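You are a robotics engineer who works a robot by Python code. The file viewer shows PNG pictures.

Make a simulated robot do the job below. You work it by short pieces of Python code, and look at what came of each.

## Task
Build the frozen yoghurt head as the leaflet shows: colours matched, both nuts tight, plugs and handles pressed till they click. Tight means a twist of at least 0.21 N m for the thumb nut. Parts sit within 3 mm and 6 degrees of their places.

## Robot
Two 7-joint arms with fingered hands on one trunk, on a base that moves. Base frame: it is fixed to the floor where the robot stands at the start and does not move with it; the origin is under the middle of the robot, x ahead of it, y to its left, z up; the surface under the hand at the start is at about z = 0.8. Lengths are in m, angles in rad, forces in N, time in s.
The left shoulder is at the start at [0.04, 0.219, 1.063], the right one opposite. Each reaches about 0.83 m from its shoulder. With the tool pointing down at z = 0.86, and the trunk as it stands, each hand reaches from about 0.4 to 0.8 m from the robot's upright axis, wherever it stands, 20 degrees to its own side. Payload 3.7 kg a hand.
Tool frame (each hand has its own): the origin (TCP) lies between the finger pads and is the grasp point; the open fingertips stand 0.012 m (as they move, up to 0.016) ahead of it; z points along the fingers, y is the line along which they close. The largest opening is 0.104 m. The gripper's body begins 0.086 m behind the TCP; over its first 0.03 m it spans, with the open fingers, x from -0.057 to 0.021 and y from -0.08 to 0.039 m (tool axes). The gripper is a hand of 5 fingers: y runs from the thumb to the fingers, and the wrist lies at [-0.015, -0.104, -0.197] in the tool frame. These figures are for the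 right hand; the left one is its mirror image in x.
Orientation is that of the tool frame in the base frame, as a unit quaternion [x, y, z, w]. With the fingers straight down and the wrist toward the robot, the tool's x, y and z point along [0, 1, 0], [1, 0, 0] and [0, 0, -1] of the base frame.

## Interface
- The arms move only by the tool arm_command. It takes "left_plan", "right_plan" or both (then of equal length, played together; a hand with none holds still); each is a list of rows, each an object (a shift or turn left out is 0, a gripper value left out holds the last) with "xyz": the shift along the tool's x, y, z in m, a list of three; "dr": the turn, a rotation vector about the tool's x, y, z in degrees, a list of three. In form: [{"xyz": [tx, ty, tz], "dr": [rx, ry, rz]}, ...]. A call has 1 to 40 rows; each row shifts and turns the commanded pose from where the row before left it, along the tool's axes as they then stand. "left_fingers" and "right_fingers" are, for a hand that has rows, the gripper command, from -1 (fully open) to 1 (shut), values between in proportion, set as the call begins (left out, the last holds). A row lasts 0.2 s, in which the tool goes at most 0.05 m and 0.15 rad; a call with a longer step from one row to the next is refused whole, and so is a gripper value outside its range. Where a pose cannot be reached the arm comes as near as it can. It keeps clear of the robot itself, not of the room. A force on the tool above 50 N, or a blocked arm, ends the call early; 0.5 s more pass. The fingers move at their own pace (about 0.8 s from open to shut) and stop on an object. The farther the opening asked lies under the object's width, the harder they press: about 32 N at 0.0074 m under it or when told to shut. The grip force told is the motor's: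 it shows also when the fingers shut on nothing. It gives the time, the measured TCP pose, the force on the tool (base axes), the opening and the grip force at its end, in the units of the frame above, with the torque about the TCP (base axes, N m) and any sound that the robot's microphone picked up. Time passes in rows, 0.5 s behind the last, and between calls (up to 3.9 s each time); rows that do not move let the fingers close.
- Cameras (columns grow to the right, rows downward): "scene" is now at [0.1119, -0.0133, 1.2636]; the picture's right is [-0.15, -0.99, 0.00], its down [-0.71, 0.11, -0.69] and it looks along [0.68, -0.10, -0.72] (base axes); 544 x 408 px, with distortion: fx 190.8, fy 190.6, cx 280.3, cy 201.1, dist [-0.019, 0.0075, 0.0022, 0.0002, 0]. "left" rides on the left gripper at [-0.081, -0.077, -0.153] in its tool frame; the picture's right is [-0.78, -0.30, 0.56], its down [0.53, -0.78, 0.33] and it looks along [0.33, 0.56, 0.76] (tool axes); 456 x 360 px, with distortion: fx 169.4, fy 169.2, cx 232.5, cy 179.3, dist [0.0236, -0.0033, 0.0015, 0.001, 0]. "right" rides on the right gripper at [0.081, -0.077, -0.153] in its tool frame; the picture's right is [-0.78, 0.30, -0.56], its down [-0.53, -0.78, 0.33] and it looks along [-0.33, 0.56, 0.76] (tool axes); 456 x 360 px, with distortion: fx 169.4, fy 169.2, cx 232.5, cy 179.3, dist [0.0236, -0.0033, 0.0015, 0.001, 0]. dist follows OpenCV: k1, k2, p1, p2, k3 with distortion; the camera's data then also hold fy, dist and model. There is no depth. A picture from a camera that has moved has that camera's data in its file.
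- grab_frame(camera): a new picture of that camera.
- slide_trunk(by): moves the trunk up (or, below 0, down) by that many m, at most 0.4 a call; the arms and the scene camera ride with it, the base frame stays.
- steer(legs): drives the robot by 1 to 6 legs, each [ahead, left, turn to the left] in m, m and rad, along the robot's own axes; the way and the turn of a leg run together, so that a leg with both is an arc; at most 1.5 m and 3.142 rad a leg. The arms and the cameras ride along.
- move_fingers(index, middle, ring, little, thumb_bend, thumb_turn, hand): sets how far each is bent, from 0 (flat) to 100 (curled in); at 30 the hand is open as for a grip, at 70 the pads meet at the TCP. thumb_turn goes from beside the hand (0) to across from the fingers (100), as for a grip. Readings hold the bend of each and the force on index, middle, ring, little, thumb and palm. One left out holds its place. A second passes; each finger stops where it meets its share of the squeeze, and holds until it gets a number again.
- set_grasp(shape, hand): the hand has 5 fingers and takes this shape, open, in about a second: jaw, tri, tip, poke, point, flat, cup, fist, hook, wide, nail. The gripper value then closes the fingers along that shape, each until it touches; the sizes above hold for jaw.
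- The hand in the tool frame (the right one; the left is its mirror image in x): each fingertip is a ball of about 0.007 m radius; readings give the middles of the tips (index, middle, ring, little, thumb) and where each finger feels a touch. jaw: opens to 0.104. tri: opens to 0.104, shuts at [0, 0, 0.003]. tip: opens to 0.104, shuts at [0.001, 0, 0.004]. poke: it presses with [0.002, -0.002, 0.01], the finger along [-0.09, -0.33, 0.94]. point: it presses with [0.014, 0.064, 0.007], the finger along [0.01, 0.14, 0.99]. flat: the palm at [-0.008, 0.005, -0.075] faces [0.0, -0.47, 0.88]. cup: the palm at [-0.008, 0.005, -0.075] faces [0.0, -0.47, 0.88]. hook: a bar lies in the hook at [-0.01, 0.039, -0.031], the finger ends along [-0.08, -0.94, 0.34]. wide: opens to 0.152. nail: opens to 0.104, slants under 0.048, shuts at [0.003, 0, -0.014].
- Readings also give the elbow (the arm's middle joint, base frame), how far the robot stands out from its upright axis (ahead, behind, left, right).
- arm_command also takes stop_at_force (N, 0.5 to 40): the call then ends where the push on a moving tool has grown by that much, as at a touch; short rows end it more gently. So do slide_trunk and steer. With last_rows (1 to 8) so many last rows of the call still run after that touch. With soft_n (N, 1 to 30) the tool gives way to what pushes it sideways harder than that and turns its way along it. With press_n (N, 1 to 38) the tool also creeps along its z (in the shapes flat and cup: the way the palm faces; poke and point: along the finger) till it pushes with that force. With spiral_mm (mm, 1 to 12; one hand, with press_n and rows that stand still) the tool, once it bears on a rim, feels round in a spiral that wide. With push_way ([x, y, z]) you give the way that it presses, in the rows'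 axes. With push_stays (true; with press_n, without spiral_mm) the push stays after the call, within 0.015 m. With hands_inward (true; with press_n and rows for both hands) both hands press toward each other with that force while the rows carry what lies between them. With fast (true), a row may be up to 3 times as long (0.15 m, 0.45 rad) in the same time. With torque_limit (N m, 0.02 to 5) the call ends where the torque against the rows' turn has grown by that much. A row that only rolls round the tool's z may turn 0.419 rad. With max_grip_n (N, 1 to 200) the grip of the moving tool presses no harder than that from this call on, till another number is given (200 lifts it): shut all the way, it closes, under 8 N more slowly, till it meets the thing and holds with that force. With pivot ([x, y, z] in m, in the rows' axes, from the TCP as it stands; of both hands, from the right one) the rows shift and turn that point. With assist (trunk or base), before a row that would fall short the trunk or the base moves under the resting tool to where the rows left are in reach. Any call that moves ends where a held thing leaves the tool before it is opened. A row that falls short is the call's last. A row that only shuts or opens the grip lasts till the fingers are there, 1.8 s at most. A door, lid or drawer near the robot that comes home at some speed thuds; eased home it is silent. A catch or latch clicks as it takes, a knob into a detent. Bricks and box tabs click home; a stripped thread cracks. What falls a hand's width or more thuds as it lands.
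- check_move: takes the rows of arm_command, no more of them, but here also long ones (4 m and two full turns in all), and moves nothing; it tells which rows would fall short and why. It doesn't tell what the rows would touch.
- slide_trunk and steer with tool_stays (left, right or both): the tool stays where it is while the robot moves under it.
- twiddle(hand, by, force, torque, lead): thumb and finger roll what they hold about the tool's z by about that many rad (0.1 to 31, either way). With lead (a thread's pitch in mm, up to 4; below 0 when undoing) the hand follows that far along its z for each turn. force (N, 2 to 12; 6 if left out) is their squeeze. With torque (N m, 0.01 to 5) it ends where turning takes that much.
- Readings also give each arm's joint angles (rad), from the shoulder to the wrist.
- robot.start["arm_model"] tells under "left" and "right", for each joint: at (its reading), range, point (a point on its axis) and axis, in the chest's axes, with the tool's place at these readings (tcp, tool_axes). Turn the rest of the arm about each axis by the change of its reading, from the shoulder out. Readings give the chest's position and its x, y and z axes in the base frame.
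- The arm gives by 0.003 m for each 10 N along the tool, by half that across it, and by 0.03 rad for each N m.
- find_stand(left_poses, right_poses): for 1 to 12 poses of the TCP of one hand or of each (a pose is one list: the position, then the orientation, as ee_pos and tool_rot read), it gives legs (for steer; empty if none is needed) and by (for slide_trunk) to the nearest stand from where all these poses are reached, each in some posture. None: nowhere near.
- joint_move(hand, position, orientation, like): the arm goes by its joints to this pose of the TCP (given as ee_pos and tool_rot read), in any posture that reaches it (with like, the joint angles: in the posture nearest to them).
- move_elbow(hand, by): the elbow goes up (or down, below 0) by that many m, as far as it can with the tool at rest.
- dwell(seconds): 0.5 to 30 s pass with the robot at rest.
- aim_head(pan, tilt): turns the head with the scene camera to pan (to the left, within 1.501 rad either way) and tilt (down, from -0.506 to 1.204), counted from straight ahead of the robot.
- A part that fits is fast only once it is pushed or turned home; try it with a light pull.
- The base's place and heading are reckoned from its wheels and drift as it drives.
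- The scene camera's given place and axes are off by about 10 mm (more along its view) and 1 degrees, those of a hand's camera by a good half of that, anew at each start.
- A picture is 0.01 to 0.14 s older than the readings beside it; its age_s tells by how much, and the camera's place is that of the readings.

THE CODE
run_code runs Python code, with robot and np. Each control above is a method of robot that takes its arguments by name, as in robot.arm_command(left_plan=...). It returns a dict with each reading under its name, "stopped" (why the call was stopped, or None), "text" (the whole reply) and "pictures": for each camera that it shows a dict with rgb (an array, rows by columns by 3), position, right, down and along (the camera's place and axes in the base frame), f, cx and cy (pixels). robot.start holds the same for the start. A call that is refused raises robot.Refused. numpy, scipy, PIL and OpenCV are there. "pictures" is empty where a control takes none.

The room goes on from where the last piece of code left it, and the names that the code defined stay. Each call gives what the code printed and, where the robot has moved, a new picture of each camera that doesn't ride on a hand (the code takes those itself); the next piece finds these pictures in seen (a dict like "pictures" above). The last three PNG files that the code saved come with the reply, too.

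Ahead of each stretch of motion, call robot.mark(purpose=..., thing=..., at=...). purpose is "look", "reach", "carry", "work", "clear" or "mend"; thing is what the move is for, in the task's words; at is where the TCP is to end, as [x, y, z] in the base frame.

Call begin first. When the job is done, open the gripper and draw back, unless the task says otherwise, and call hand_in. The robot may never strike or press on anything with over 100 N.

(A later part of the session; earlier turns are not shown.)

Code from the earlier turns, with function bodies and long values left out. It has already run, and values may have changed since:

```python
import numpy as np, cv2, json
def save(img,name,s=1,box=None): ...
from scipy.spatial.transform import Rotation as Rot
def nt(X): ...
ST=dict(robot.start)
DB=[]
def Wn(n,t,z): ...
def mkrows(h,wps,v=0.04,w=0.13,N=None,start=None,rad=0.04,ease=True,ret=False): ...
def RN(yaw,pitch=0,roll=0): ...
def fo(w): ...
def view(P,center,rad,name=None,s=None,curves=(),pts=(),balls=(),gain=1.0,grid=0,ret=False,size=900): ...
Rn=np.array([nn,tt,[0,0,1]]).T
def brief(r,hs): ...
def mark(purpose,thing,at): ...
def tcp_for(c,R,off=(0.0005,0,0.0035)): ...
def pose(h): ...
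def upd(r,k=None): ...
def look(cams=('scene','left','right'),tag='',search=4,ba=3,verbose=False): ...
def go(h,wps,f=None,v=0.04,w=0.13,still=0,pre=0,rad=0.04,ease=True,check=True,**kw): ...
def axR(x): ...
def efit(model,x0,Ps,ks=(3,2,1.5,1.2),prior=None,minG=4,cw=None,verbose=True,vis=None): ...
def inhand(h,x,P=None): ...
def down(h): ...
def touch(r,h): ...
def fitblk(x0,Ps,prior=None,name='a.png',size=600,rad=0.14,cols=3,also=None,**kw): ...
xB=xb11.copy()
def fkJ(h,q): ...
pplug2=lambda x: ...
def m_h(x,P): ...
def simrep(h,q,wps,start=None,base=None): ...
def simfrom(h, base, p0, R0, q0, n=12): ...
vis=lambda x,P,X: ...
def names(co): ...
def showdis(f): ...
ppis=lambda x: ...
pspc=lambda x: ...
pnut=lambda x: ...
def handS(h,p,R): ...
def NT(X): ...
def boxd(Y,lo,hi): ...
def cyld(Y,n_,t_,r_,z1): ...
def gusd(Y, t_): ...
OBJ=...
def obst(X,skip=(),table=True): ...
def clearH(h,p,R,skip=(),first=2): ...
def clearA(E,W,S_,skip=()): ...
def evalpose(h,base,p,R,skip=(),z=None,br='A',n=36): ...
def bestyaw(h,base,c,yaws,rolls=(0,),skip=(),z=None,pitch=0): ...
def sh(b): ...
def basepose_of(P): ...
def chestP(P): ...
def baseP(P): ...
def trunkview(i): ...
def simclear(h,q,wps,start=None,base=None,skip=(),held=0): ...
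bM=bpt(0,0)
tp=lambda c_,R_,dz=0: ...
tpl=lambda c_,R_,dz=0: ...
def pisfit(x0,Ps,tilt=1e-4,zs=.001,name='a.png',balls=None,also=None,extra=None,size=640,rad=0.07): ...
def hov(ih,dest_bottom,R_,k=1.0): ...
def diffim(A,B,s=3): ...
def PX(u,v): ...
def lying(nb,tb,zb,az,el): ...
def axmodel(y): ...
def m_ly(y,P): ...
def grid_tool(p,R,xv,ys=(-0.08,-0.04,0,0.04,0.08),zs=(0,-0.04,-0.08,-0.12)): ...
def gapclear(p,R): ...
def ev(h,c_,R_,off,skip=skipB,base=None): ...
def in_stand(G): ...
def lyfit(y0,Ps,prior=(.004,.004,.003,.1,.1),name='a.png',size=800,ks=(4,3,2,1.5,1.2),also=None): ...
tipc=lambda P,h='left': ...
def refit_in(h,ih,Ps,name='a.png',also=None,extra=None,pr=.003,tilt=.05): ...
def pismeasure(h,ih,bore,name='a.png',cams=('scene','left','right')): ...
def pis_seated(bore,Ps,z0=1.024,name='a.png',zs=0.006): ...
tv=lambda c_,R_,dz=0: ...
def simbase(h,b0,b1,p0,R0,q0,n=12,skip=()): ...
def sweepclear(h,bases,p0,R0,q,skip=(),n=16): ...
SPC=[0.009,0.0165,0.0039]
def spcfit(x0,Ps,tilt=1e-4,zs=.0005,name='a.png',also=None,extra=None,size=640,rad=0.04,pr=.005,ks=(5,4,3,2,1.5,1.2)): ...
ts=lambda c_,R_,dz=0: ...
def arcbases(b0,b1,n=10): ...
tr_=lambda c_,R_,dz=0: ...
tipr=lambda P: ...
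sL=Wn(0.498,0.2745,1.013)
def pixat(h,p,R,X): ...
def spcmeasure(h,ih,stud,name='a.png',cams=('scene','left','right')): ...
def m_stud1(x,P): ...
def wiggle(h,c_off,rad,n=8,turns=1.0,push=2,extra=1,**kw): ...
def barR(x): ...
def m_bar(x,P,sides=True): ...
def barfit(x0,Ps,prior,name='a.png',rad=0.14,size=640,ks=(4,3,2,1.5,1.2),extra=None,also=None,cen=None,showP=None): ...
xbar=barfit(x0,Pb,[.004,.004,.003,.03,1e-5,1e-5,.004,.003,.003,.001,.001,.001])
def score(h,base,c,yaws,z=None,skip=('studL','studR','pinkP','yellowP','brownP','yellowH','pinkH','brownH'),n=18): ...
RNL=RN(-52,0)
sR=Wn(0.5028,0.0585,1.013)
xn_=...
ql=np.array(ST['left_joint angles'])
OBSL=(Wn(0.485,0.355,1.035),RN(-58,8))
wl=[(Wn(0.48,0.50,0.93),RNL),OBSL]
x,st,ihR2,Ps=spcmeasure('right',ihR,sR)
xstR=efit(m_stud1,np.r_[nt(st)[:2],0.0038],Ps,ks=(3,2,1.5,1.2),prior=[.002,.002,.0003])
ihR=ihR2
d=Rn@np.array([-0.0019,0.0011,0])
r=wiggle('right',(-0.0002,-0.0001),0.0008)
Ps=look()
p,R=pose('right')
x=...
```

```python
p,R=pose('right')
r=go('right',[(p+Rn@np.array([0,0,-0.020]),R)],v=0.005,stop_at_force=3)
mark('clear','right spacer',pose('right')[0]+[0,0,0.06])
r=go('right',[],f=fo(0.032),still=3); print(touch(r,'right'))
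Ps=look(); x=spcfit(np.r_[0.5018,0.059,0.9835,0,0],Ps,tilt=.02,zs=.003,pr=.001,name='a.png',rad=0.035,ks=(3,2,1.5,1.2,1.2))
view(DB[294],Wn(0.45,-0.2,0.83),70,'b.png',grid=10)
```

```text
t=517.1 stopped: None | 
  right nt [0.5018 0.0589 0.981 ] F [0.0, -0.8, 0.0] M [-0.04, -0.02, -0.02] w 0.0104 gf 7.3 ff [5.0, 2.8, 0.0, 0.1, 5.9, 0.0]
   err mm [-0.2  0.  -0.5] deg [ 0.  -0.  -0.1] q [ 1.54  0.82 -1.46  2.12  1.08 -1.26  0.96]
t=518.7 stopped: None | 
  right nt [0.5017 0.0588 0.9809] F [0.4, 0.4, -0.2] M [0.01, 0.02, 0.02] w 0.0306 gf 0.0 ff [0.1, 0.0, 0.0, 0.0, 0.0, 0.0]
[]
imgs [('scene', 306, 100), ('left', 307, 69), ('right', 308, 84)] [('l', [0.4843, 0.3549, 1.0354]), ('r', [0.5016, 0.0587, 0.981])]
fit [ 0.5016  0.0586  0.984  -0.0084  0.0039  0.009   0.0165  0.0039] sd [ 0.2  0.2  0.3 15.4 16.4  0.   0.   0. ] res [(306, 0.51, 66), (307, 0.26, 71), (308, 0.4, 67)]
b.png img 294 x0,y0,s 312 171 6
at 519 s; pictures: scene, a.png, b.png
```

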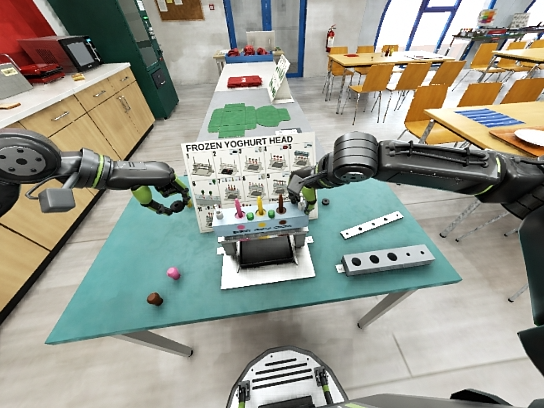

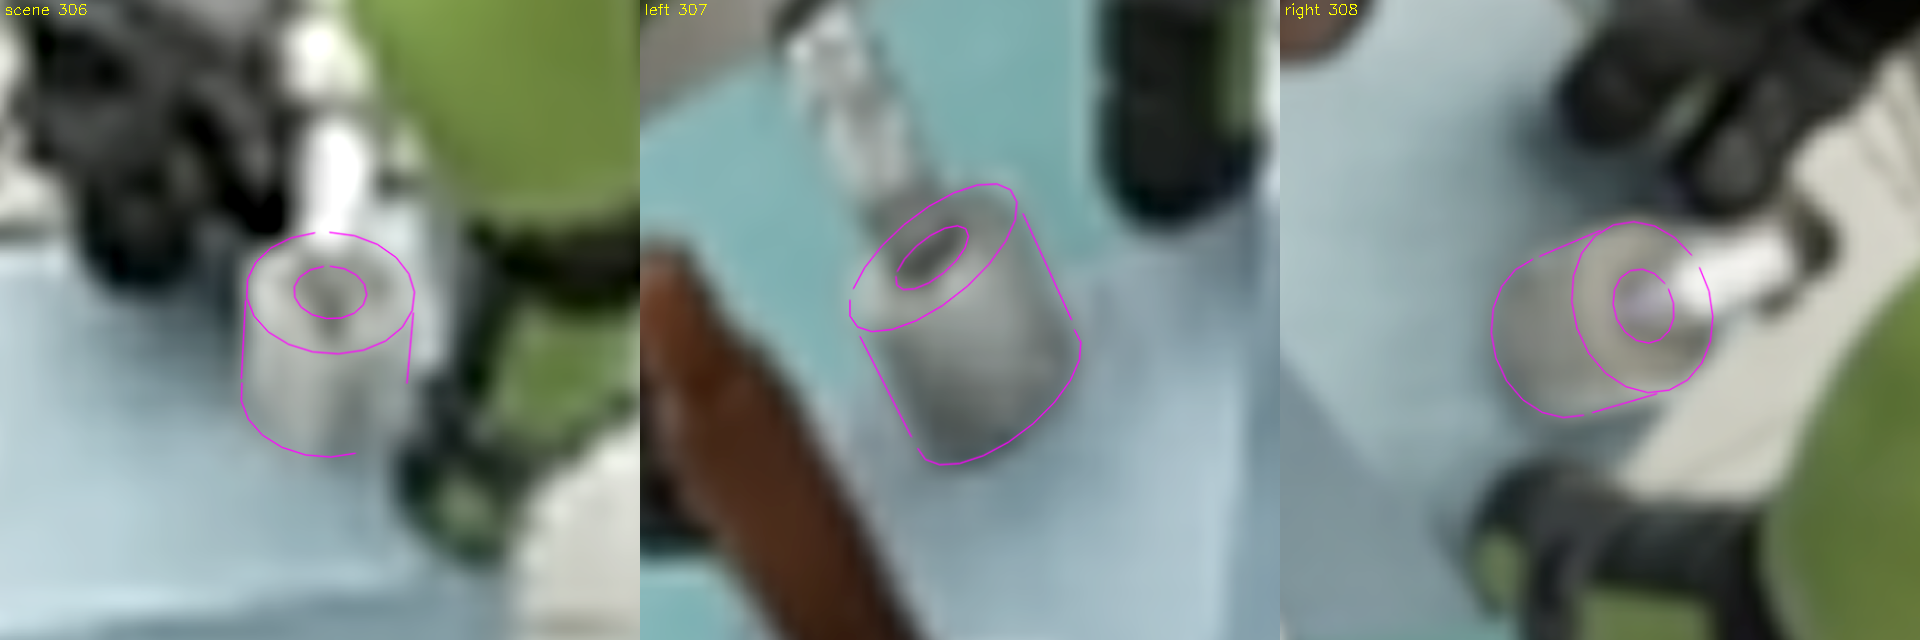

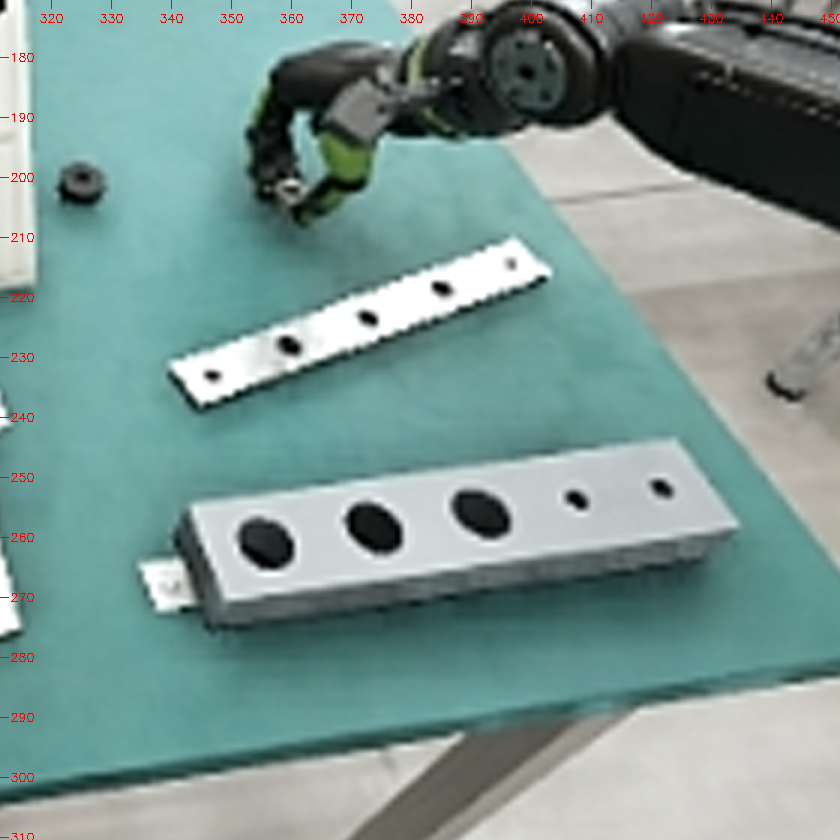

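```python
OBJ['studR']=(0.5018,0.0587,0.009,1.014)
qr=np.array(ST['right_joint angles']); p,R=pose('right')
RB=RN(np.degrees(xbar[3]),0); cb=Wn(xbar[0],xbar[1],0.8090); OB=np.array([-0.0003,-0.001,0.0033])
wr=[(p+[0,0,0.056],R,0.012),(Wn(0.52,-0.13,1.0),RN(18,0),0.06),(tcp_for(cb+[0,0,0.08],RB,OB),RB,0.03),(tcp_for(cb+[0,0,0.022],RB,OB),RB)]
simclear('right',qr,wr,skip=('studR',))
mark('reach','guide bar',tcp_for(cb,RB,OB))
r=go('right',wr,f=fo(0.046),v=0.032)
Ps=look(('scene','right'))
PRB=lambda a,z,y,t:[a,a,z,y,t,t]+[1e-5]*6
xb_=barfit(xbar,Ps,PRB(.002,.0005,.01,1e-5),also=tipr,rad=0.12,ks=(2,1.5,1.2))
p,R=pose('right'); print(R.T@(Wn(*xb_[:3])-p),Rot.from_matrix(R.T@barR(xb_)).as_matrix().round(3),ST['right_fingertips'])
```

```text
j2max 1.36 err 0.000 marg j4 0.41 hand blk 0.027 arm brownP 0.156 end [1.23, 1.32, -1.58, 1.76, 1.18, -0.63, 0.38]
t=522.2 stopped: None | 
  right nt [ 0.5344 -0.2132  0.8335] F [0.0, 0.4, 0.2] M [0.0, 0.01, 0.03] w 0.0445 gf 0.1 ff [0.0, 0.0, 0.0, 0.1, 0.0, 0.1]
   err mm [-0.9  0.4 -1.7] deg [ 0.2 -0.4  0.2] q [ 1.22  1.34 -1.57  1.77  1.18 -0.62  0.37]
imgs [('scene', 309, 109), ('right', 310, 7)] [('r', [0.5347, -0.2132, 0.8334])]
fit [ 0.5341 -0.2138  0.8101  0.2607 -0.     -0.      0.1257  0.0144  0.0085  0.0542  0.0062  0.0039] sd [0.2 0.1 0.3 1.7 0.  0.  0.  0.  0.  0.  0.  0. ] res [(309, 0.15, 175), (310, 0.12, 137)]
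[-0.0005 -0.0008  0.0233] [[-0.003  1.     0.002]
 [ 1.     0.003  0.004]
 [ 0.004  0.002 -1.   ]] [[0.0084, 0.0299, 0.0043], [-0.0084, 0.0304, 0.0037], [-0.0248, -0.0068, -0.0548], [-0.0361, -0.0082, -0.0619], [0.0003, -0.0304, 0.0027]]
at 522 s; pictures: scene, a.png
```

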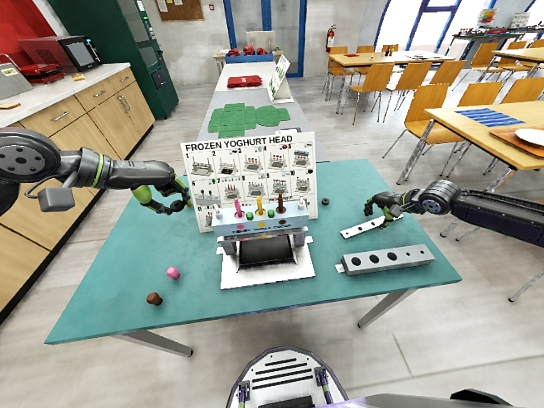

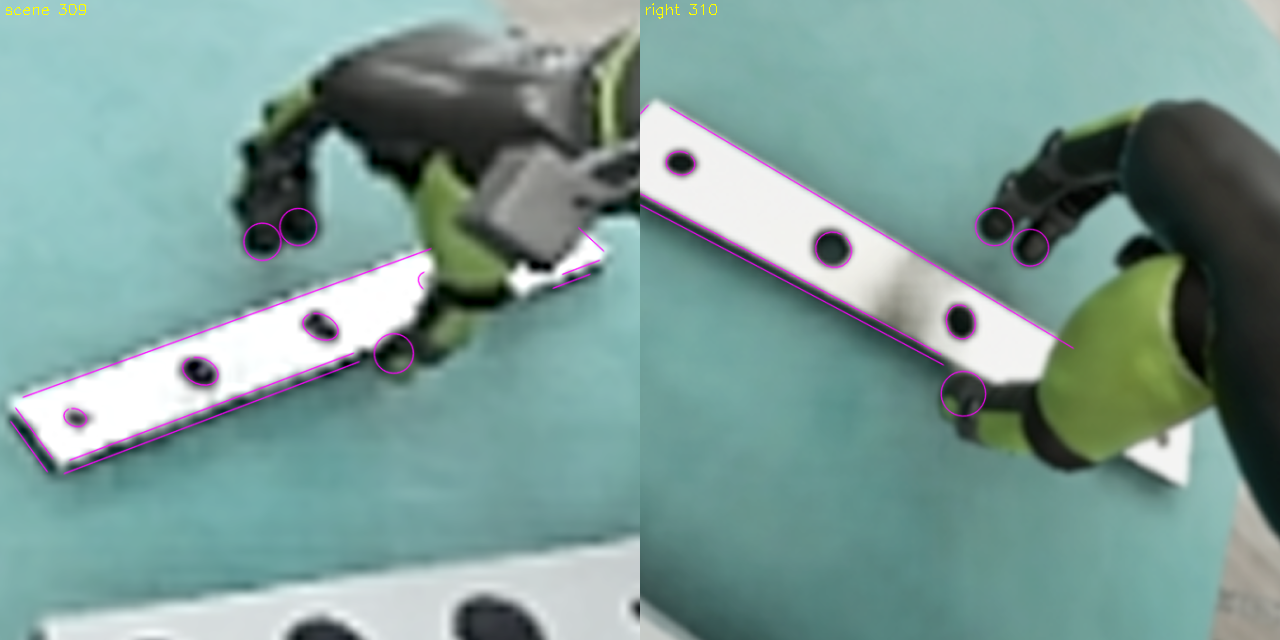

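```python
RB=RN(np.degrees(xb_[3]),1.5); cb=Wn(xb_[0],xb_[1],0.8085); OB=np.array([0.0,-0.0008,0.0033])
r=go('right',[(tcp_for(cb+[0,0,0.006],RB,OB),RB,0.002),(tcp_for(cb-[0,0,0.003],RB,OB),RB)],v=0.005,stop_at_force=2); print(touch(r,'right'))
p,R=pose('right'); print([round(float((p+R@np.array(r['right_fingertips'][i]))[2]-0.8015),4) for i in(0,1,4)])
```

```text
t=524.1 stopped: stopped in row 7 (right hand): the force on the tool changed by as much as was asked; the commanded pose now lies on the row's line, as far along as the tool got | 
  right nt [ 0.5357 -0.213   0.813 ] F [0.3, 0.2, 0.8] M [0.02, 0.01, 0.01] w 0.0449 gf 0.1 ff [0.1, 0.1, 0.1, 0.1, 0.8, 0.0]
   err mm [0.9 0.6 4.2] deg [-0.2  0.1 -0.3] q [ 1.16  1.32 -1.58  1.75  1.1  -0.56  0.44]
['right_touch: [-, -, -, -, [0.0031, -0.0355, 0.0117]]']
[0.0079, 0.0086, 0.0081]
at 524 s; pictures: scene
```

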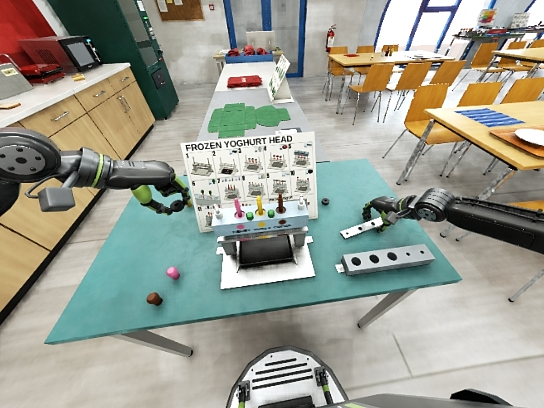

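```python
p,R=pose('right'); RB0=RN(np.degrees(xb_[3]),-0.3); piv=p+R@np.array([0.003,-0.0355,0.0117]); p1=piv+RB0@R.T@(p-piv)
r=go('right',[(p1,RB0)],still=2,press_n=3,push_way=down('right')); print(touch(r,'right'))
r=go('right',[],f=1,still=6,max_grip_n=22,press_n=3,push_way=down('right')); print(touch(r,'right'),r['right_fingertips'])
p,R=pose('right'); print([round(float((p+R@np.array(r['right_fingertips'][i]))[2]-0.8015),4) for i in(0,1,4)]); print(r['left_finger forces'])
```

```text
t=525.2 stopped: None | 
  right nt [ 0.5357 -0.213   0.8116] F [0.4, -0.2, 2.3] M [0.03, -0.06, -0.04] w 0.0453 gf 0.1 ff [1.3, 0.9, 0.0, 0.1, 0.7, 0.1]
   err mm [-0.3 -0.2 -0.4] deg [ 0.2 -0.2 -0.1] q [ 1.18  1.31 -1.58  1.73  1.15 -0.58  0.39]
['right_touch: [[0.012, 0.0314, 0.013], [-0.013, 0.0278, 0.0116], -, -, [0.0044, -0.0354, 0.0124]]']
t=526.9 stopped: None | 
  right nt [ 0.536  -0.2115  0.811 ] F [0.7, 0.1, 1.0] M [0.05, -0.08, 0.0] w 0.0192 gf 21.7 ff [13.5, 9.4, 0.0, 0.0, 20.5, 0.0]
['right_touch: [[0.008, 0.013, 0.0056], [-0.0091, 0.0121, 0.0044], -, -, [0.0003, -0.0155, 0.0026]]'] [[0.0074, 0.0157, 0.0038], [-0.0092, 0.0166, 0.0045], [-0.0241, -0.0067, -0.0597], [-0.0354, -0.0074, -0.0664], [0.0, -0.0214, 0.003]]
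[0.0057, 0.0049, 0.0065]
[3.7, 0.0, 0.0, 0.1, 3.8, 0.1]
at 527 s; pictures: scene
```

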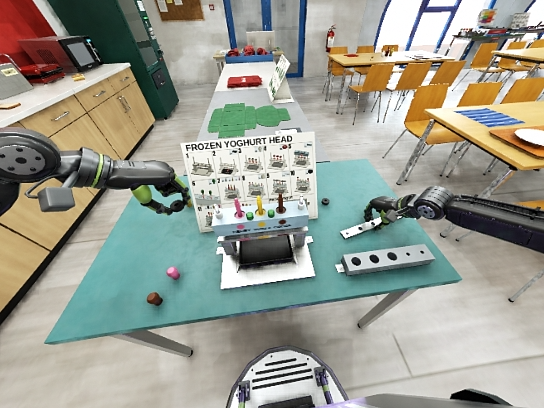

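```python
mark('carry','guide bar',bM+[0,0,0.03])
p,R=pose('right')
r=go('right',[(p+[0,0,0.025],R)],v=0.008,still=2); print(touch(r,'right'),r['right_fingertips'])
Ps=look(('scene','right')); p,R=pose('right')
x0=xb_.copy(); x0[2]+=0.025
xh=barfit(x0,Ps,PRB(.002,.002,.02,.05),also=tipr,rad=0.13,ks=(4,3,2,1.5,1.2))
def barih(h,x): p,R=pose(h); return R.T@(Wn(*x[:3])-p),R.T@barR(x)
ihB=barih('right',xh); print(ihB[0],ihB[1].round(4))
```

```text
t=528.5 stopped: None | 
  right nt [ 0.5359 -0.2132  0.8371] F [-0.9, 0.0, -4.4] M [-0.03, -0.01, -0.02] w 0.019 gf 22.1 ff [11.1, 9.6, 0.0, 0.0, 20.5, 0.0]
   err mm [-0.1 -1.8  1.1] deg [0.1 0.2 0.6] q [ 1.21  1.34 -1.55  1.77  1.21 -0.65  0.35]
['right_touch: [[0.0077, 0.0122, 0.0046], [-0.009, 0.0119, 0.0035], -, -, [-0.0009, -0.0153, 0.0034]]'] [[0.0074, 0.0157, 0.0038], [-0.0102, 0.0158, 0.0035], [-0.0251, -0.0047, -0.0648], [-0.0377, -0.0057, -0.071], [-0.0013, -0.0212, 0.0036]]
imgs [('scene', 311, 110), ('right', 312, 7)] [('r', [0.5358, -0.2134, 0.837])]
fit [ 0.5338 -0.2148  0.8346  0.2567 -0.0168 -0.0062  0.1257  0.0144  0.0085  0.0542  0.0062  0.0039] sd [ 0.3  0.1  0.5  3.2  5.6 15.4  0.   0.   0.   0.   0.   0. ] res [(311, 0.15, 164), (312, 0.19, 115)]
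[-0.0009 -0.0022  0.0024] [[-0.0101  0.9997  0.0238]
 [ 0.9999  0.0104 -0.0105]
 [-0.0107  0.0237 -0.9997]]
at 528 s; pictures: scene, a.png
```

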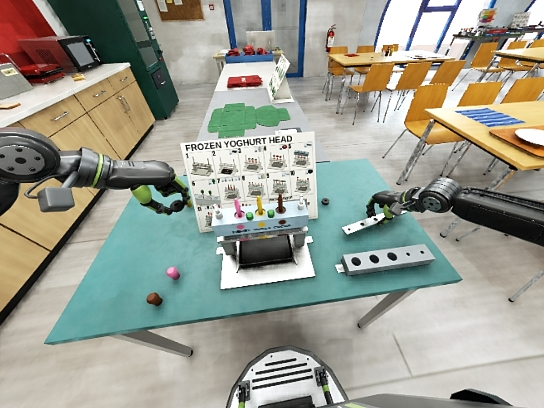

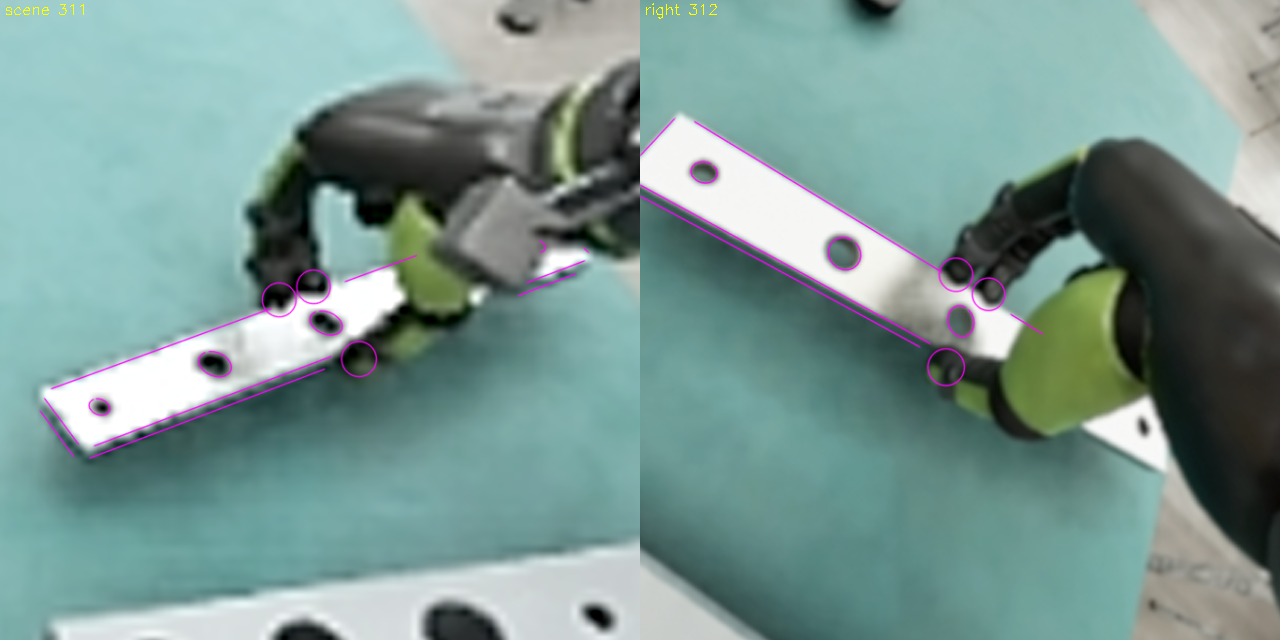

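```python
r=upd(robot.dwell(seconds=2)); brief(r,['right']); print(touch(r,'right'),r['right_fingertips'])
Ps2=look(('scene','right'))
xh2=barfit(xh,Ps2,PRB(.002,.002,.02,.05),name=None,ks=(2,1.5,1.2)); a=barih('right',xh2); print(a[0],a[1].round(4))
A=Ps[1]['rgb'].astype(float); B=Ps2[1]['rgb'].astype(float)
im=np.clip(128+3*(B-A),0,255).astype(np.uint8); save(im,'a.png',2)
```

```text
t=530.5 stopped: None | 
  right nt [ 0.5358 -0.2134  0.837 ] F [1.1, 0.5, -4.6] M [0.03, -0.03, 0.0] w 0.019 gf 21.9 ff [11.0, 9.5, 0.0, 0.0, 20.5, 0.1]
['right_touch: [[0.0085, 0.0126, 0.0038], [-0.0088, 0.0121, 0.0033], -, -, [-0.0011, -0.016, 0.0034]]'] [[0.0074, 0.0157, 0.0038], [-0.0102, 0.0158, 0.0035], [-0.0251, -0.0047, -0.0648], [-0.0377, -0.0057, -0.071], [-0.0013, -0.0212, 0.0036]]
imgs [('scene', 313, 108), ('right', 314, 6)] [('r', [0.5357, -0.2136, 0.837])]
fit [ 0.5338 -0.2151  0.8347  0.2568 -0.0161 -0.0052  0.1257  0.0144  0.0085  0.0542  0.0062  0.0039] sd [ 0.3  0.1  0.4  3.1  5.4 15.3  0.   0.   0.   0.   0.   0. ] res [(313, 0.14, 164), (314, 0.19, 116)]
[-0.001  -0.0022  0.0023] [[-0.0095  0.9997  0.0229]
 [ 0.9999  0.0097 -0.0096]
 [-0.0098  0.0228 -0.9997]]
at 530 s; pictures: scene, a.png
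```

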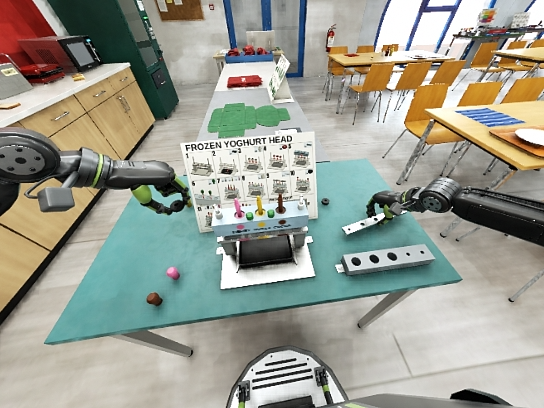

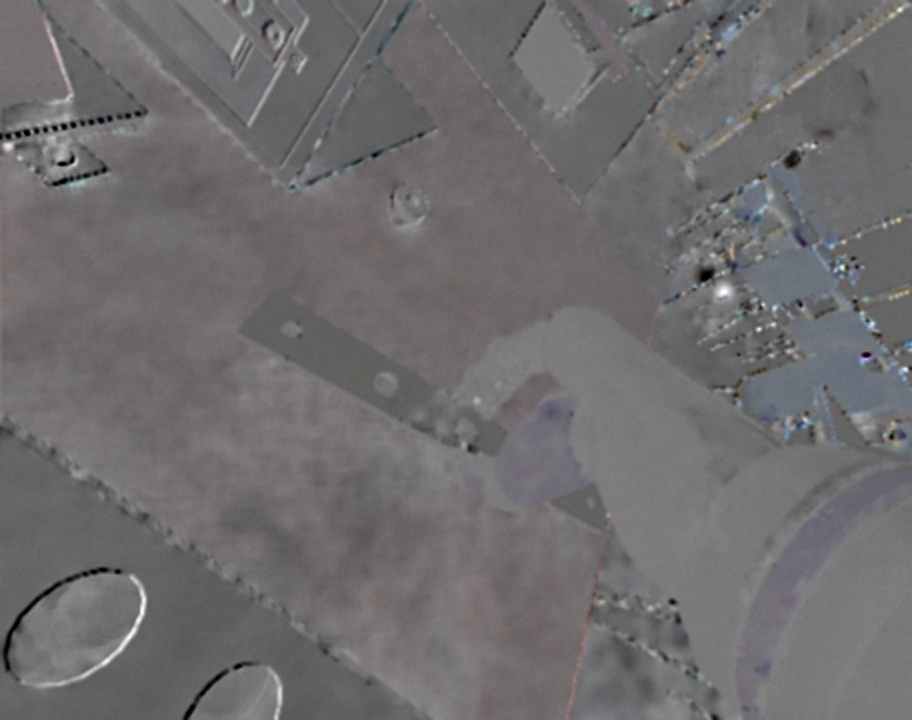

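```python
ihB=barih('right',xh2)
def barpose(ih,c_top,yaw):
    Rb=Rn@Rot.from_euler('z',yaw).as_matrix(); R=Rb@ih[1].T; return np.array(c_top)-R@ih[0],R
sLm=np.array([0.4979,0.2748]); sRm=np.array([0.5018,0.0587]); mid=(sLm+sRm)/2; yawB=np.arctan2(-(sLm-sRm)[0],(sLm-sRm)[1]); print(mid,yawB,np.linalg.norm(sLm-sRm))
qr=np.array(ST['right_joint angles'])
wr=[barpose(ihB,Wn(0.53,-0.20,0.97),0.2)+(0.05,),barpose(ihB,Wn(0.515,-0.11,1.062),0.08)+(0.05,),barpose(ihB,Wn(mid[0],mid[1]-0.02,1.058),yawB)+(0.02,),barpose(ihB,Wn(*mid,1.0415),yawB)]
simclear('right',qr,wr+[barpose(ihB,Wn(*mid,0.992),yawB)],skip=('yellowP',))
rows,Pk,Rk=mkrows('right',wr,v=0.02,w=0.065,ret=True); XL,rL=handS('left',*pose('left')); m1=m2=9; m3=(9,'')
for P_,R_ in zip(Pk,Rk):
    R_=R_.as_matrix(); c=P_+R_@ihB[0]; Rb=R_@ihB[1]; G=np.array([c+Rb@np.array([b,a,z]) for b in(-.0144,.0144) for a in np.linspace(-.1257,.1257,26) for z in(0,-.0085)])
    m1=min(m1,(np.linalg.norm(G[:,None]-XL[None],axis=2)-rL).min()); XR,rR=handS('right',P_,R_); m2=min(m2,(np.linalg.norm(XR[:,None]-XL[None],axis=2)-rL-rR[:,None]).min())
    m3=min(m3,min((v_.min(),k_) for k_,v_ in obst(G,table=False).items()))
print(len(rows),m1,m2,m3)
```

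```text
[0.4999 0.1668] 0.01804524141994781 0.21613518917566382
  j2max 1.37 err 0.000 marg j6 0.34 hand brownP 0.014 arm brownP 0.142 end [1.62, 0.34, -1.51, 1.92, 1.0, -1.61, 1.56]
29 0.037922971893672566 0.09519785458026284 (np.float64(0.01195438404265638), 'brownP')
at 530 s; pictures: none, as the robot has not moved
```

```python
r=go('right',wr,v=0.022,w=0.07); print(touch(r,'right'),touch(r,'left'))
Ps=look(); p,R=pose('right')
def bar_from_hand(ih):
    p,R=pose('right'); M=Rn.T@R@ih[1]; yaw=np.arctan2(-M[0,1],M[1,1]); rv=Rot.from_matrix(Rot.from_euler('z',-yaw).as_matrix()@M).as_rotvec()
    return np.r_[nt(p+R@ih[0]),yaw,rv[:2],xbar[6:]]
x0=bar_from_hand(ihB); print(x0[:6])
xh=barfit(x0,Ps,PRB(.002,.002,.02,.04),rad=0.14,ks=(3,2,1.5,1.2),size=640)
a=barih('right',xh); print(a[0],a[1].round(4))
xb_=fitblk(xB,Ps,prior=[.002,.002,.001,.002,.002,.004],name=None)
```

```text
t=536.8 stopped: None | 
  right nt [0.5022 0.1712 1.0415] F [-0.1, -0.3, -5.0] M [0.04, -0.04, 0.03] w 0.019 gf 22.3 ff [10.5, 9.7, 0.0, 0.1, 20.2, 0.0]
   err mm [ 0.2  3.5 -2.3] deg [-0.1 -0.1 -0.2] q [ 1.69  0.33 -1.42  1.9   1.09 -1.68  1.52]
['right_touch: [[0.0079, 0.012, 0.0036], [-0.0098, 0.0119, 0.0041], -, -, [-0.0014, -0.0158, 0.0031]]'] ['left_touch: [[0.0012, 0.015, 0.0038], -, -, -, [0.0015, -0.0148, 0.0031]]']
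imgs [('scene', 315, 41), ('left', 316, 44), ('right', 317, 95)] [('l', [0.4843, 0.3552, 1.0354]), ('r', [0.5026, 0.1708, 1.0422])]
[ 0.5004  0.1699  1.0399  0.0123 -0.0023 -0.0015]
fit [0.501  0.17   1.0394 0.0232 0.002  0.0059 0.1257 0.0144 0.0085 0.0542 0.0062 0.0039] sd [0.2 0.1 0.2 2.2 2.3 8.8 0.  0.  0.  0.  0.  0. ] res [(315, 0.18, 204), (316, 0.2, 150), (317, 0.19, 125)]
[-0.0008 -0.0017  0.0028] [[ 0.0013  0.9998  0.0186]
 [ 1.     -0.0013 -0.0022]
 [-0.0022  0.0186 -0.9998]]
fit [ 0.4999  0.1676  0.9669 -0.0003 -0.      0.0215] sd [0.1 0.1 0.2 1.5 1.7 1.2] res [(315, 0.22, 266), (316, 0.22, 269), (317, 0.46, 166)]
at 537 s; pictures: scene, a.png
```

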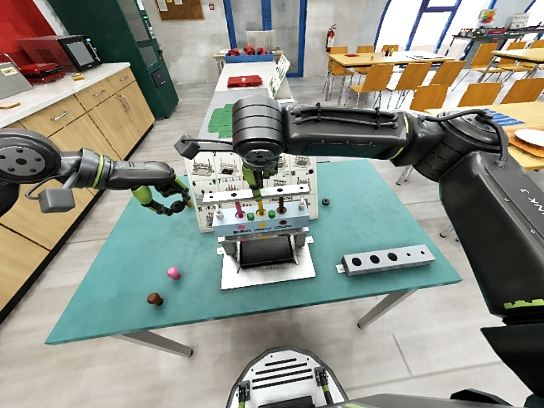

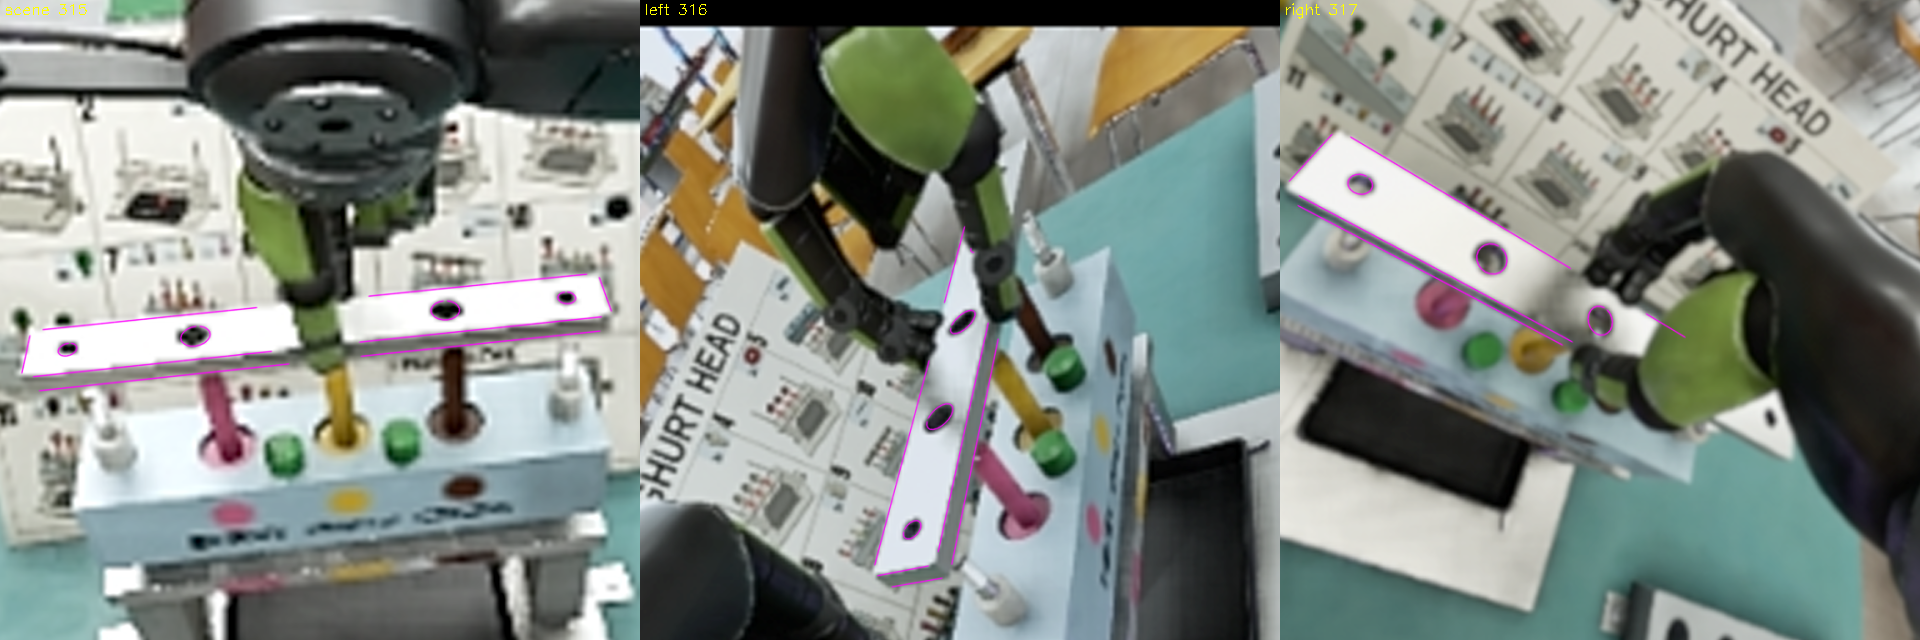

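```python
ihB=barih('right',xh); MID=np.array([0.4999,0.1672]); yawB=0.020
r=go('right',[barpose(ihB,Wn(*MID,1.0365),yawB)+(0.001,),barpose(ihB,Wn(*MID,1.0255),yawB)],v=0.003,stop_at_force=2.5); print(touch(r,'right'))
Ps=look(); x0=bar_from_hand(ihB); print(x0[:6])
xh=barfit(x0,Ps,PRB(.001,.001,.01,.02),rad=0.14,ks=(2,1.5,1.2),size=640)
a=barih('right',xh); print(a[0],a[1].round(4))
def studs_now(Ps):
    out=[]
    for s_ in (sLm,sRm):
        out.append(spcfit(np.r_[s_,0.984,0,0],Ps,pr=.001,zs=.0005,name=None,ks=(2,1.5,1.2))[:2])
    return np.array(out)
S2=studs_now(Ps); c=Wn(*xh[:3]); Rb=barR(xh)
for k,s_ in zip((2,-2),S2): print('hole-spacer mm',np.round((nt(c+Rb@np.array([0,k*0.0542,-0.0085]))-np.r_[s_,1.013])*1000,1))
xb_=fitblk(xB,Ps,prior=[.002,.002,.001,.002,.002,.004],name=None)
```

```text
t=538.6 stopped: None | 
  right nt [0.5019 0.167  1.0283] F [0.3, 0.3, -5.1] M [0.02, 0.03, 0.0] w 0.019 gf 22.6 ff [10.2, 10.5, 0.0, 0.0, 20.6, 0.0]
   err mm [ 0.4 -1.  -0. ] deg [ 0.1 -0.   0.1] q [ 1.66  0.34 -1.44  1.93  1.06 -1.67  1.54]
['right_touch: [[0.008, 0.0117, 0.0042], [-0.01, 0.0117, 0.0046], -, -, [-0.0024, -0.0158, 0.002]]']
imgs [('scene', 318, 31), ('left', 319, 55), ('right', 320, 97)] [('l', [0.484, 0.3554, 1.0359]), ('r', [0.502, 0.1669, 1.0287])]
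[ 0.5003  0.1661  1.0258  0.0224 -0.0005 -0.0004]
fit [ 0.5     0.1656  1.0259  0.0458  0.0027 -0.0012  0.1257  0.0144  0.0085  0.0542  0.0062  0.0039] sd [0.2 0.1 0.2 2.  2.2 8.6 0.  0.  0.  0.  0.  0. ] res [(318, 0.19, 204), (319, 0.2, 155), (320, 0.21, 129)]
[-0.0014 -0.0019  0.0028] [[ 0.0246  0.9996  0.0154]
 [ 0.9997 -0.0246 -0.003 ]
 [-0.0026  0.0155 -0.9999]]
fit [ 0.4977  0.2745  0.9842 -0.      0.      0.009   0.0165  0.0039] sd [0.2 0.1 0.3 0.1 0.1 0.  0.  0. ] res [(318, 0.16, 71), (319, 0.33, 70), (320, 0.22, 41)]
fit [ 0.5018  0.0581  0.9839  0.     -0.      0.009   0.0165  0.0039] sd [0.3 0.3 0.3 0.1 0.1 0.  0.  0. ] res [(318, 0.41, 71), (319, 0.18, 39), (320, None, 0)]
hole-spacer mm [-2.6 -0.6  4.7]
hole-spacer mm [ 3.2 -0.8  4.1]
fit [ 0.4997  0.1676  0.9672 -0.0003  0.0001  0.0211] sd [0.1 0.1 0.2 1.5 1.7 1.2] res [(318, 0.22, 266), (319, 0.26, 260), (320, 0.42, 146)]
at 539 s; pictures: scene, a.png
```

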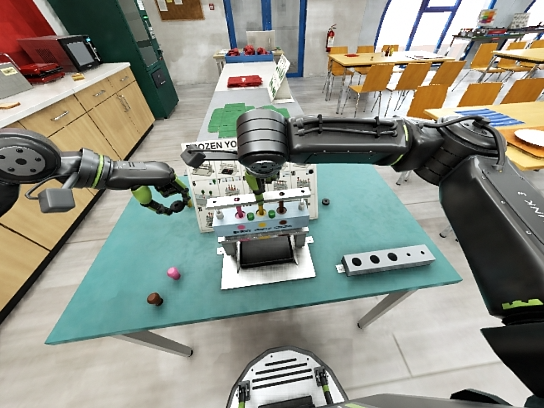

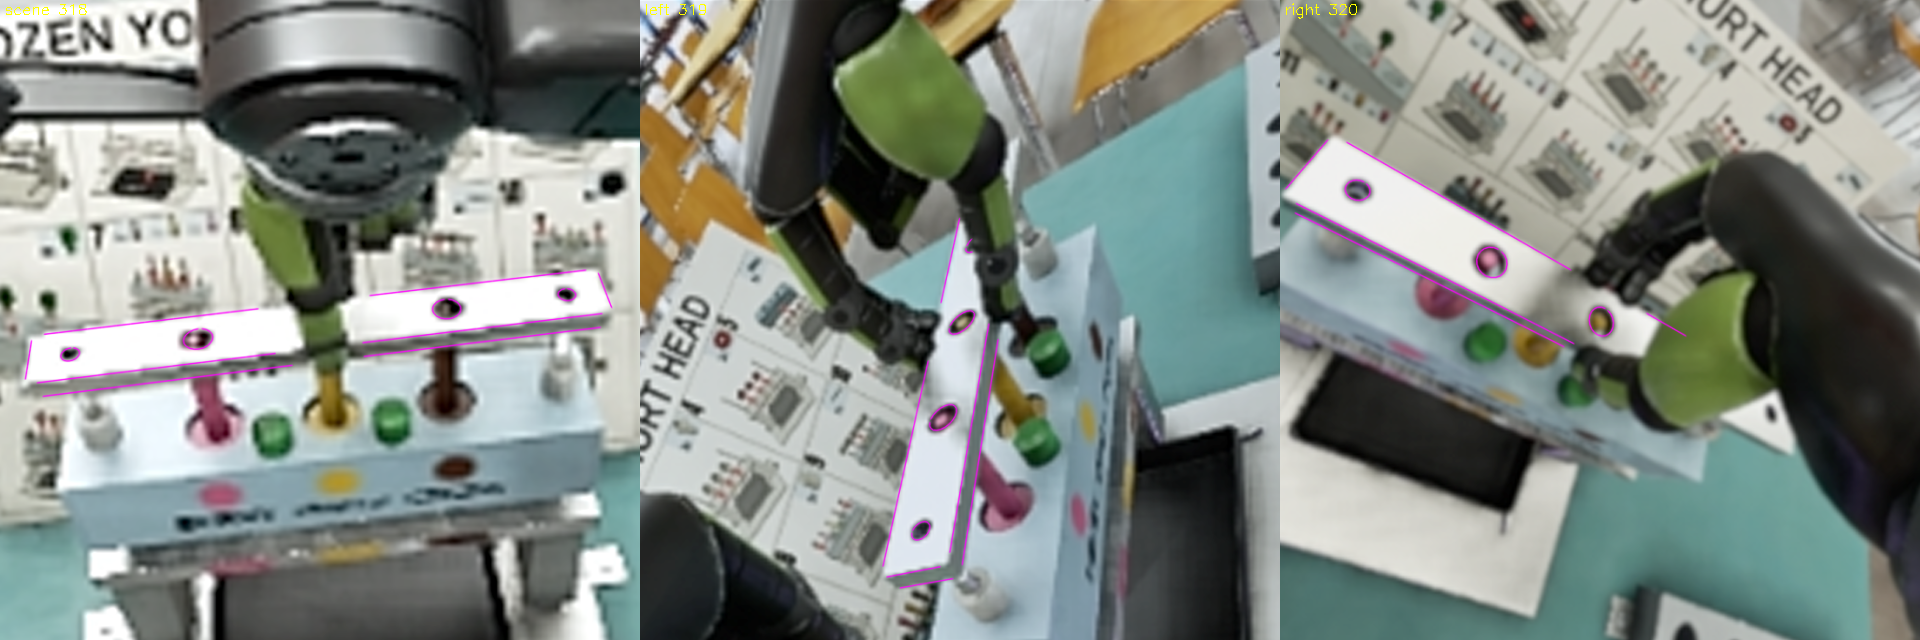

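```python
ihB=barih('right',xh); MID=np.array([0.4998,0.1668]); yawB=0.020
r=go('right',[barpose(ihB,Wn(*MID,1.0238),yawB)],v=0.002,w=0.012,stop_at_force=2.5); print(touch(r,'right'),r['right_fingertips'])
def barcheck(name='a.png'):
    global ihB
    Ps=look(); x0=bar_from_hand(ihB)
    xh=barfit(x0,Ps,PRB(.001,.001,.015,.02),rad=0.14,ks=(3,2,1.5,1.2),size=640,name=name)
    ihB=barih('right',xh); print('in hand',ihB[0],ihB[1][:,1].round(4),ihB[1][:,2].round(4)); c=Wn(*xh[:3]); Rb=barR(xh)
    for k,s_ in zip((2,-2),(sLm,sRm)): print('hole-stud mm',np.round((nt(c+Rb@np.array([0,k*0.0542,-0.0085]))-np.r_[s_,1.013])*1000,1))
    return xh,Ps
xh,Ps=barcheck()
```

```text
t=539.7 stopped: None | 
  right nt [0.5029 0.1674 1.0276] F [0.5, 0.4, -3.3] M [-0.03, 0.01, 0.01] w 0.019 gf 22.3 ff [10.1, 10.7, 0.0, 0.1, 20.8, 0.0]
   err mm [ 1.2 -0.7  1. ] deg [0.1 0.1 0. ] q [ 1.66  0.34 -1.46  1.92  1.06 -1.68  1.57]
['right_touch: [[0.0086, 0.0126, 0.0039], [-0.0094, 0.0116, 0.0043], -, -, [-0.0009, -0.0166, 0.0034]]'] [[0.0074, 0.0157, 0.0038], [-0.0086, 0.016, 0.0037], [-0.0247, -0.004, -0.0651], [-0.0377, -0.0057, -0.071], [-0.0023, -0.0203, 0.0034]]
imgs [('scene', 321, 38), ('left', 322, 51), ('right', 323, 99)] [('l', [0.484, 0.3552, 1.0359]), ('r', [0.5022, 0.1675, 1.0266])]
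fit [ 0.5001  0.1661  1.0235  0.0254  0.0032 -0.0004  0.1257  0.0144  0.0085  0.0542  0.0062  0.0039] sd [0.2 0.1 0.2 2.2 2.4 8.8 0.  0.  0.  0.  0.  0. ] res [(321, 0.18, 204), (322, 0.23, 153), (323, 0.24, 125)]
in hand [-0.0015 -0.0021  0.0031] [ 0.9995 -0.0286  0.0116] [ 0.0114 -0.005  -0.9999]
hole-stud mm [-0.6 -0.3  2.4]
hole-stud mm [ 1.  -0.9  1.7]
at 540 s; pictures: scene, a.png
```

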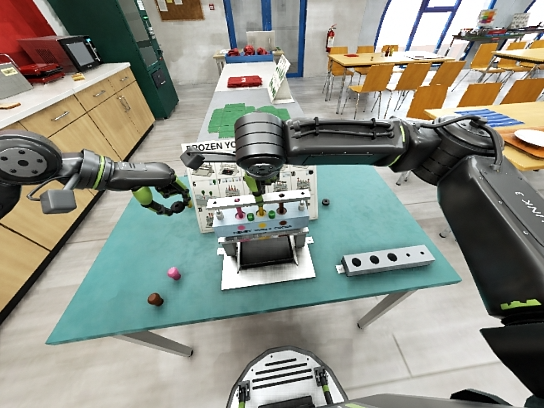

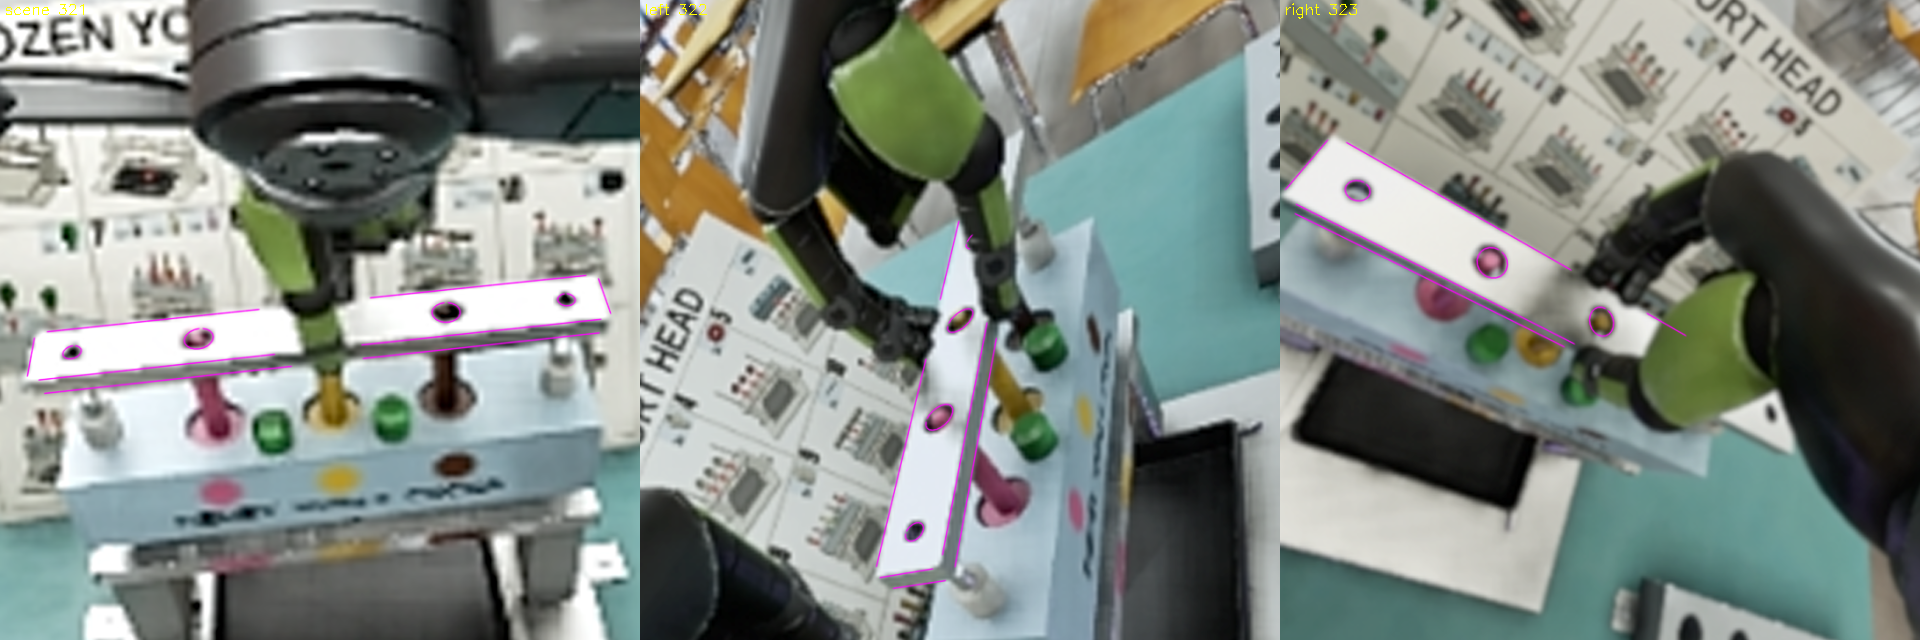

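```python
MID=np.array([0.4998,0.1669]); yawB=0.019
r=go('right',[barpose(ihB,Wn(*MID,1.0235),yawB)+(0.0003,),barpose(ihB,Wn(*MID,0.9925),yawB)],v=0.003,w=0.008,stop_at_force=3.5); print(touch(r,'right'),r['right_fingertips'])
xh,Ps=barcheck()
```

```text
t=542.4 stopped: stopped in row 11 (right hand): the force on the tool changed by as much as was asked; the commanded pose now lies on the row's line, as far along as the tool got | 
  right nt [0.5041 0.169  1.0075] F [-0.7, -1.6, -3.7] M [0.02, 0.0, 0.03] w 0.0185 gf 22.0 ff [10.4, 11.0, 0.0, 0.0, 21.3, 0.0]
   err mm [ 2.2  0.7 11.9] deg [ 0.2 -0.2 -0. ] q [ 1.63  0.33 -1.48  1.92  1.01 -1.67  1.59]
['right_touch: [[0.0086, 0.0111, 0.0035], [-0.0087, 0.0116, 0.0027], -, -, [-0.001, -0.0161, 0.0027]]'] [[0.0085, 0.0144, 0.0045], [-0.0087, 0.0166, 0.004], [-0.0247, -0.004, -0.0651], [-0.0377, -0.0057, -0.071], [-0.0003, -0.0206, 0.0028]]
imgs [('scene', 324, 39), ('left', 325, 54), ('right', 326, 99)] [('l', [0.4842, 0.3552, 1.0359]), ('r', [0.5029, 0.1683, 1.0074])]
fit [ 0.5002  0.1677  1.0045  0.0167 -0.0019 -0.0053  0.1257  0.0144  0.0085  0.0542  0.0062  0.0039] sd [0.2 0.1 0.3 2.6 3.1 9.9 0.  0.  0.  0.  0.  0. ] res [(324, 0.25, 199), (325, 0.3, 145), (326, 0.33, 116)]
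in hand [-0.0007 -0.0027  0.0028] [ 0.9995 -0.0264  0.0163] [ 0.016  -0.0109 -0.9998]
hole-stud mm [  0.5   1.3 -17.2]
hole-stud mm [  0.3   0.6 -16.8]
at 542 s; pictures: scene, a.png
```

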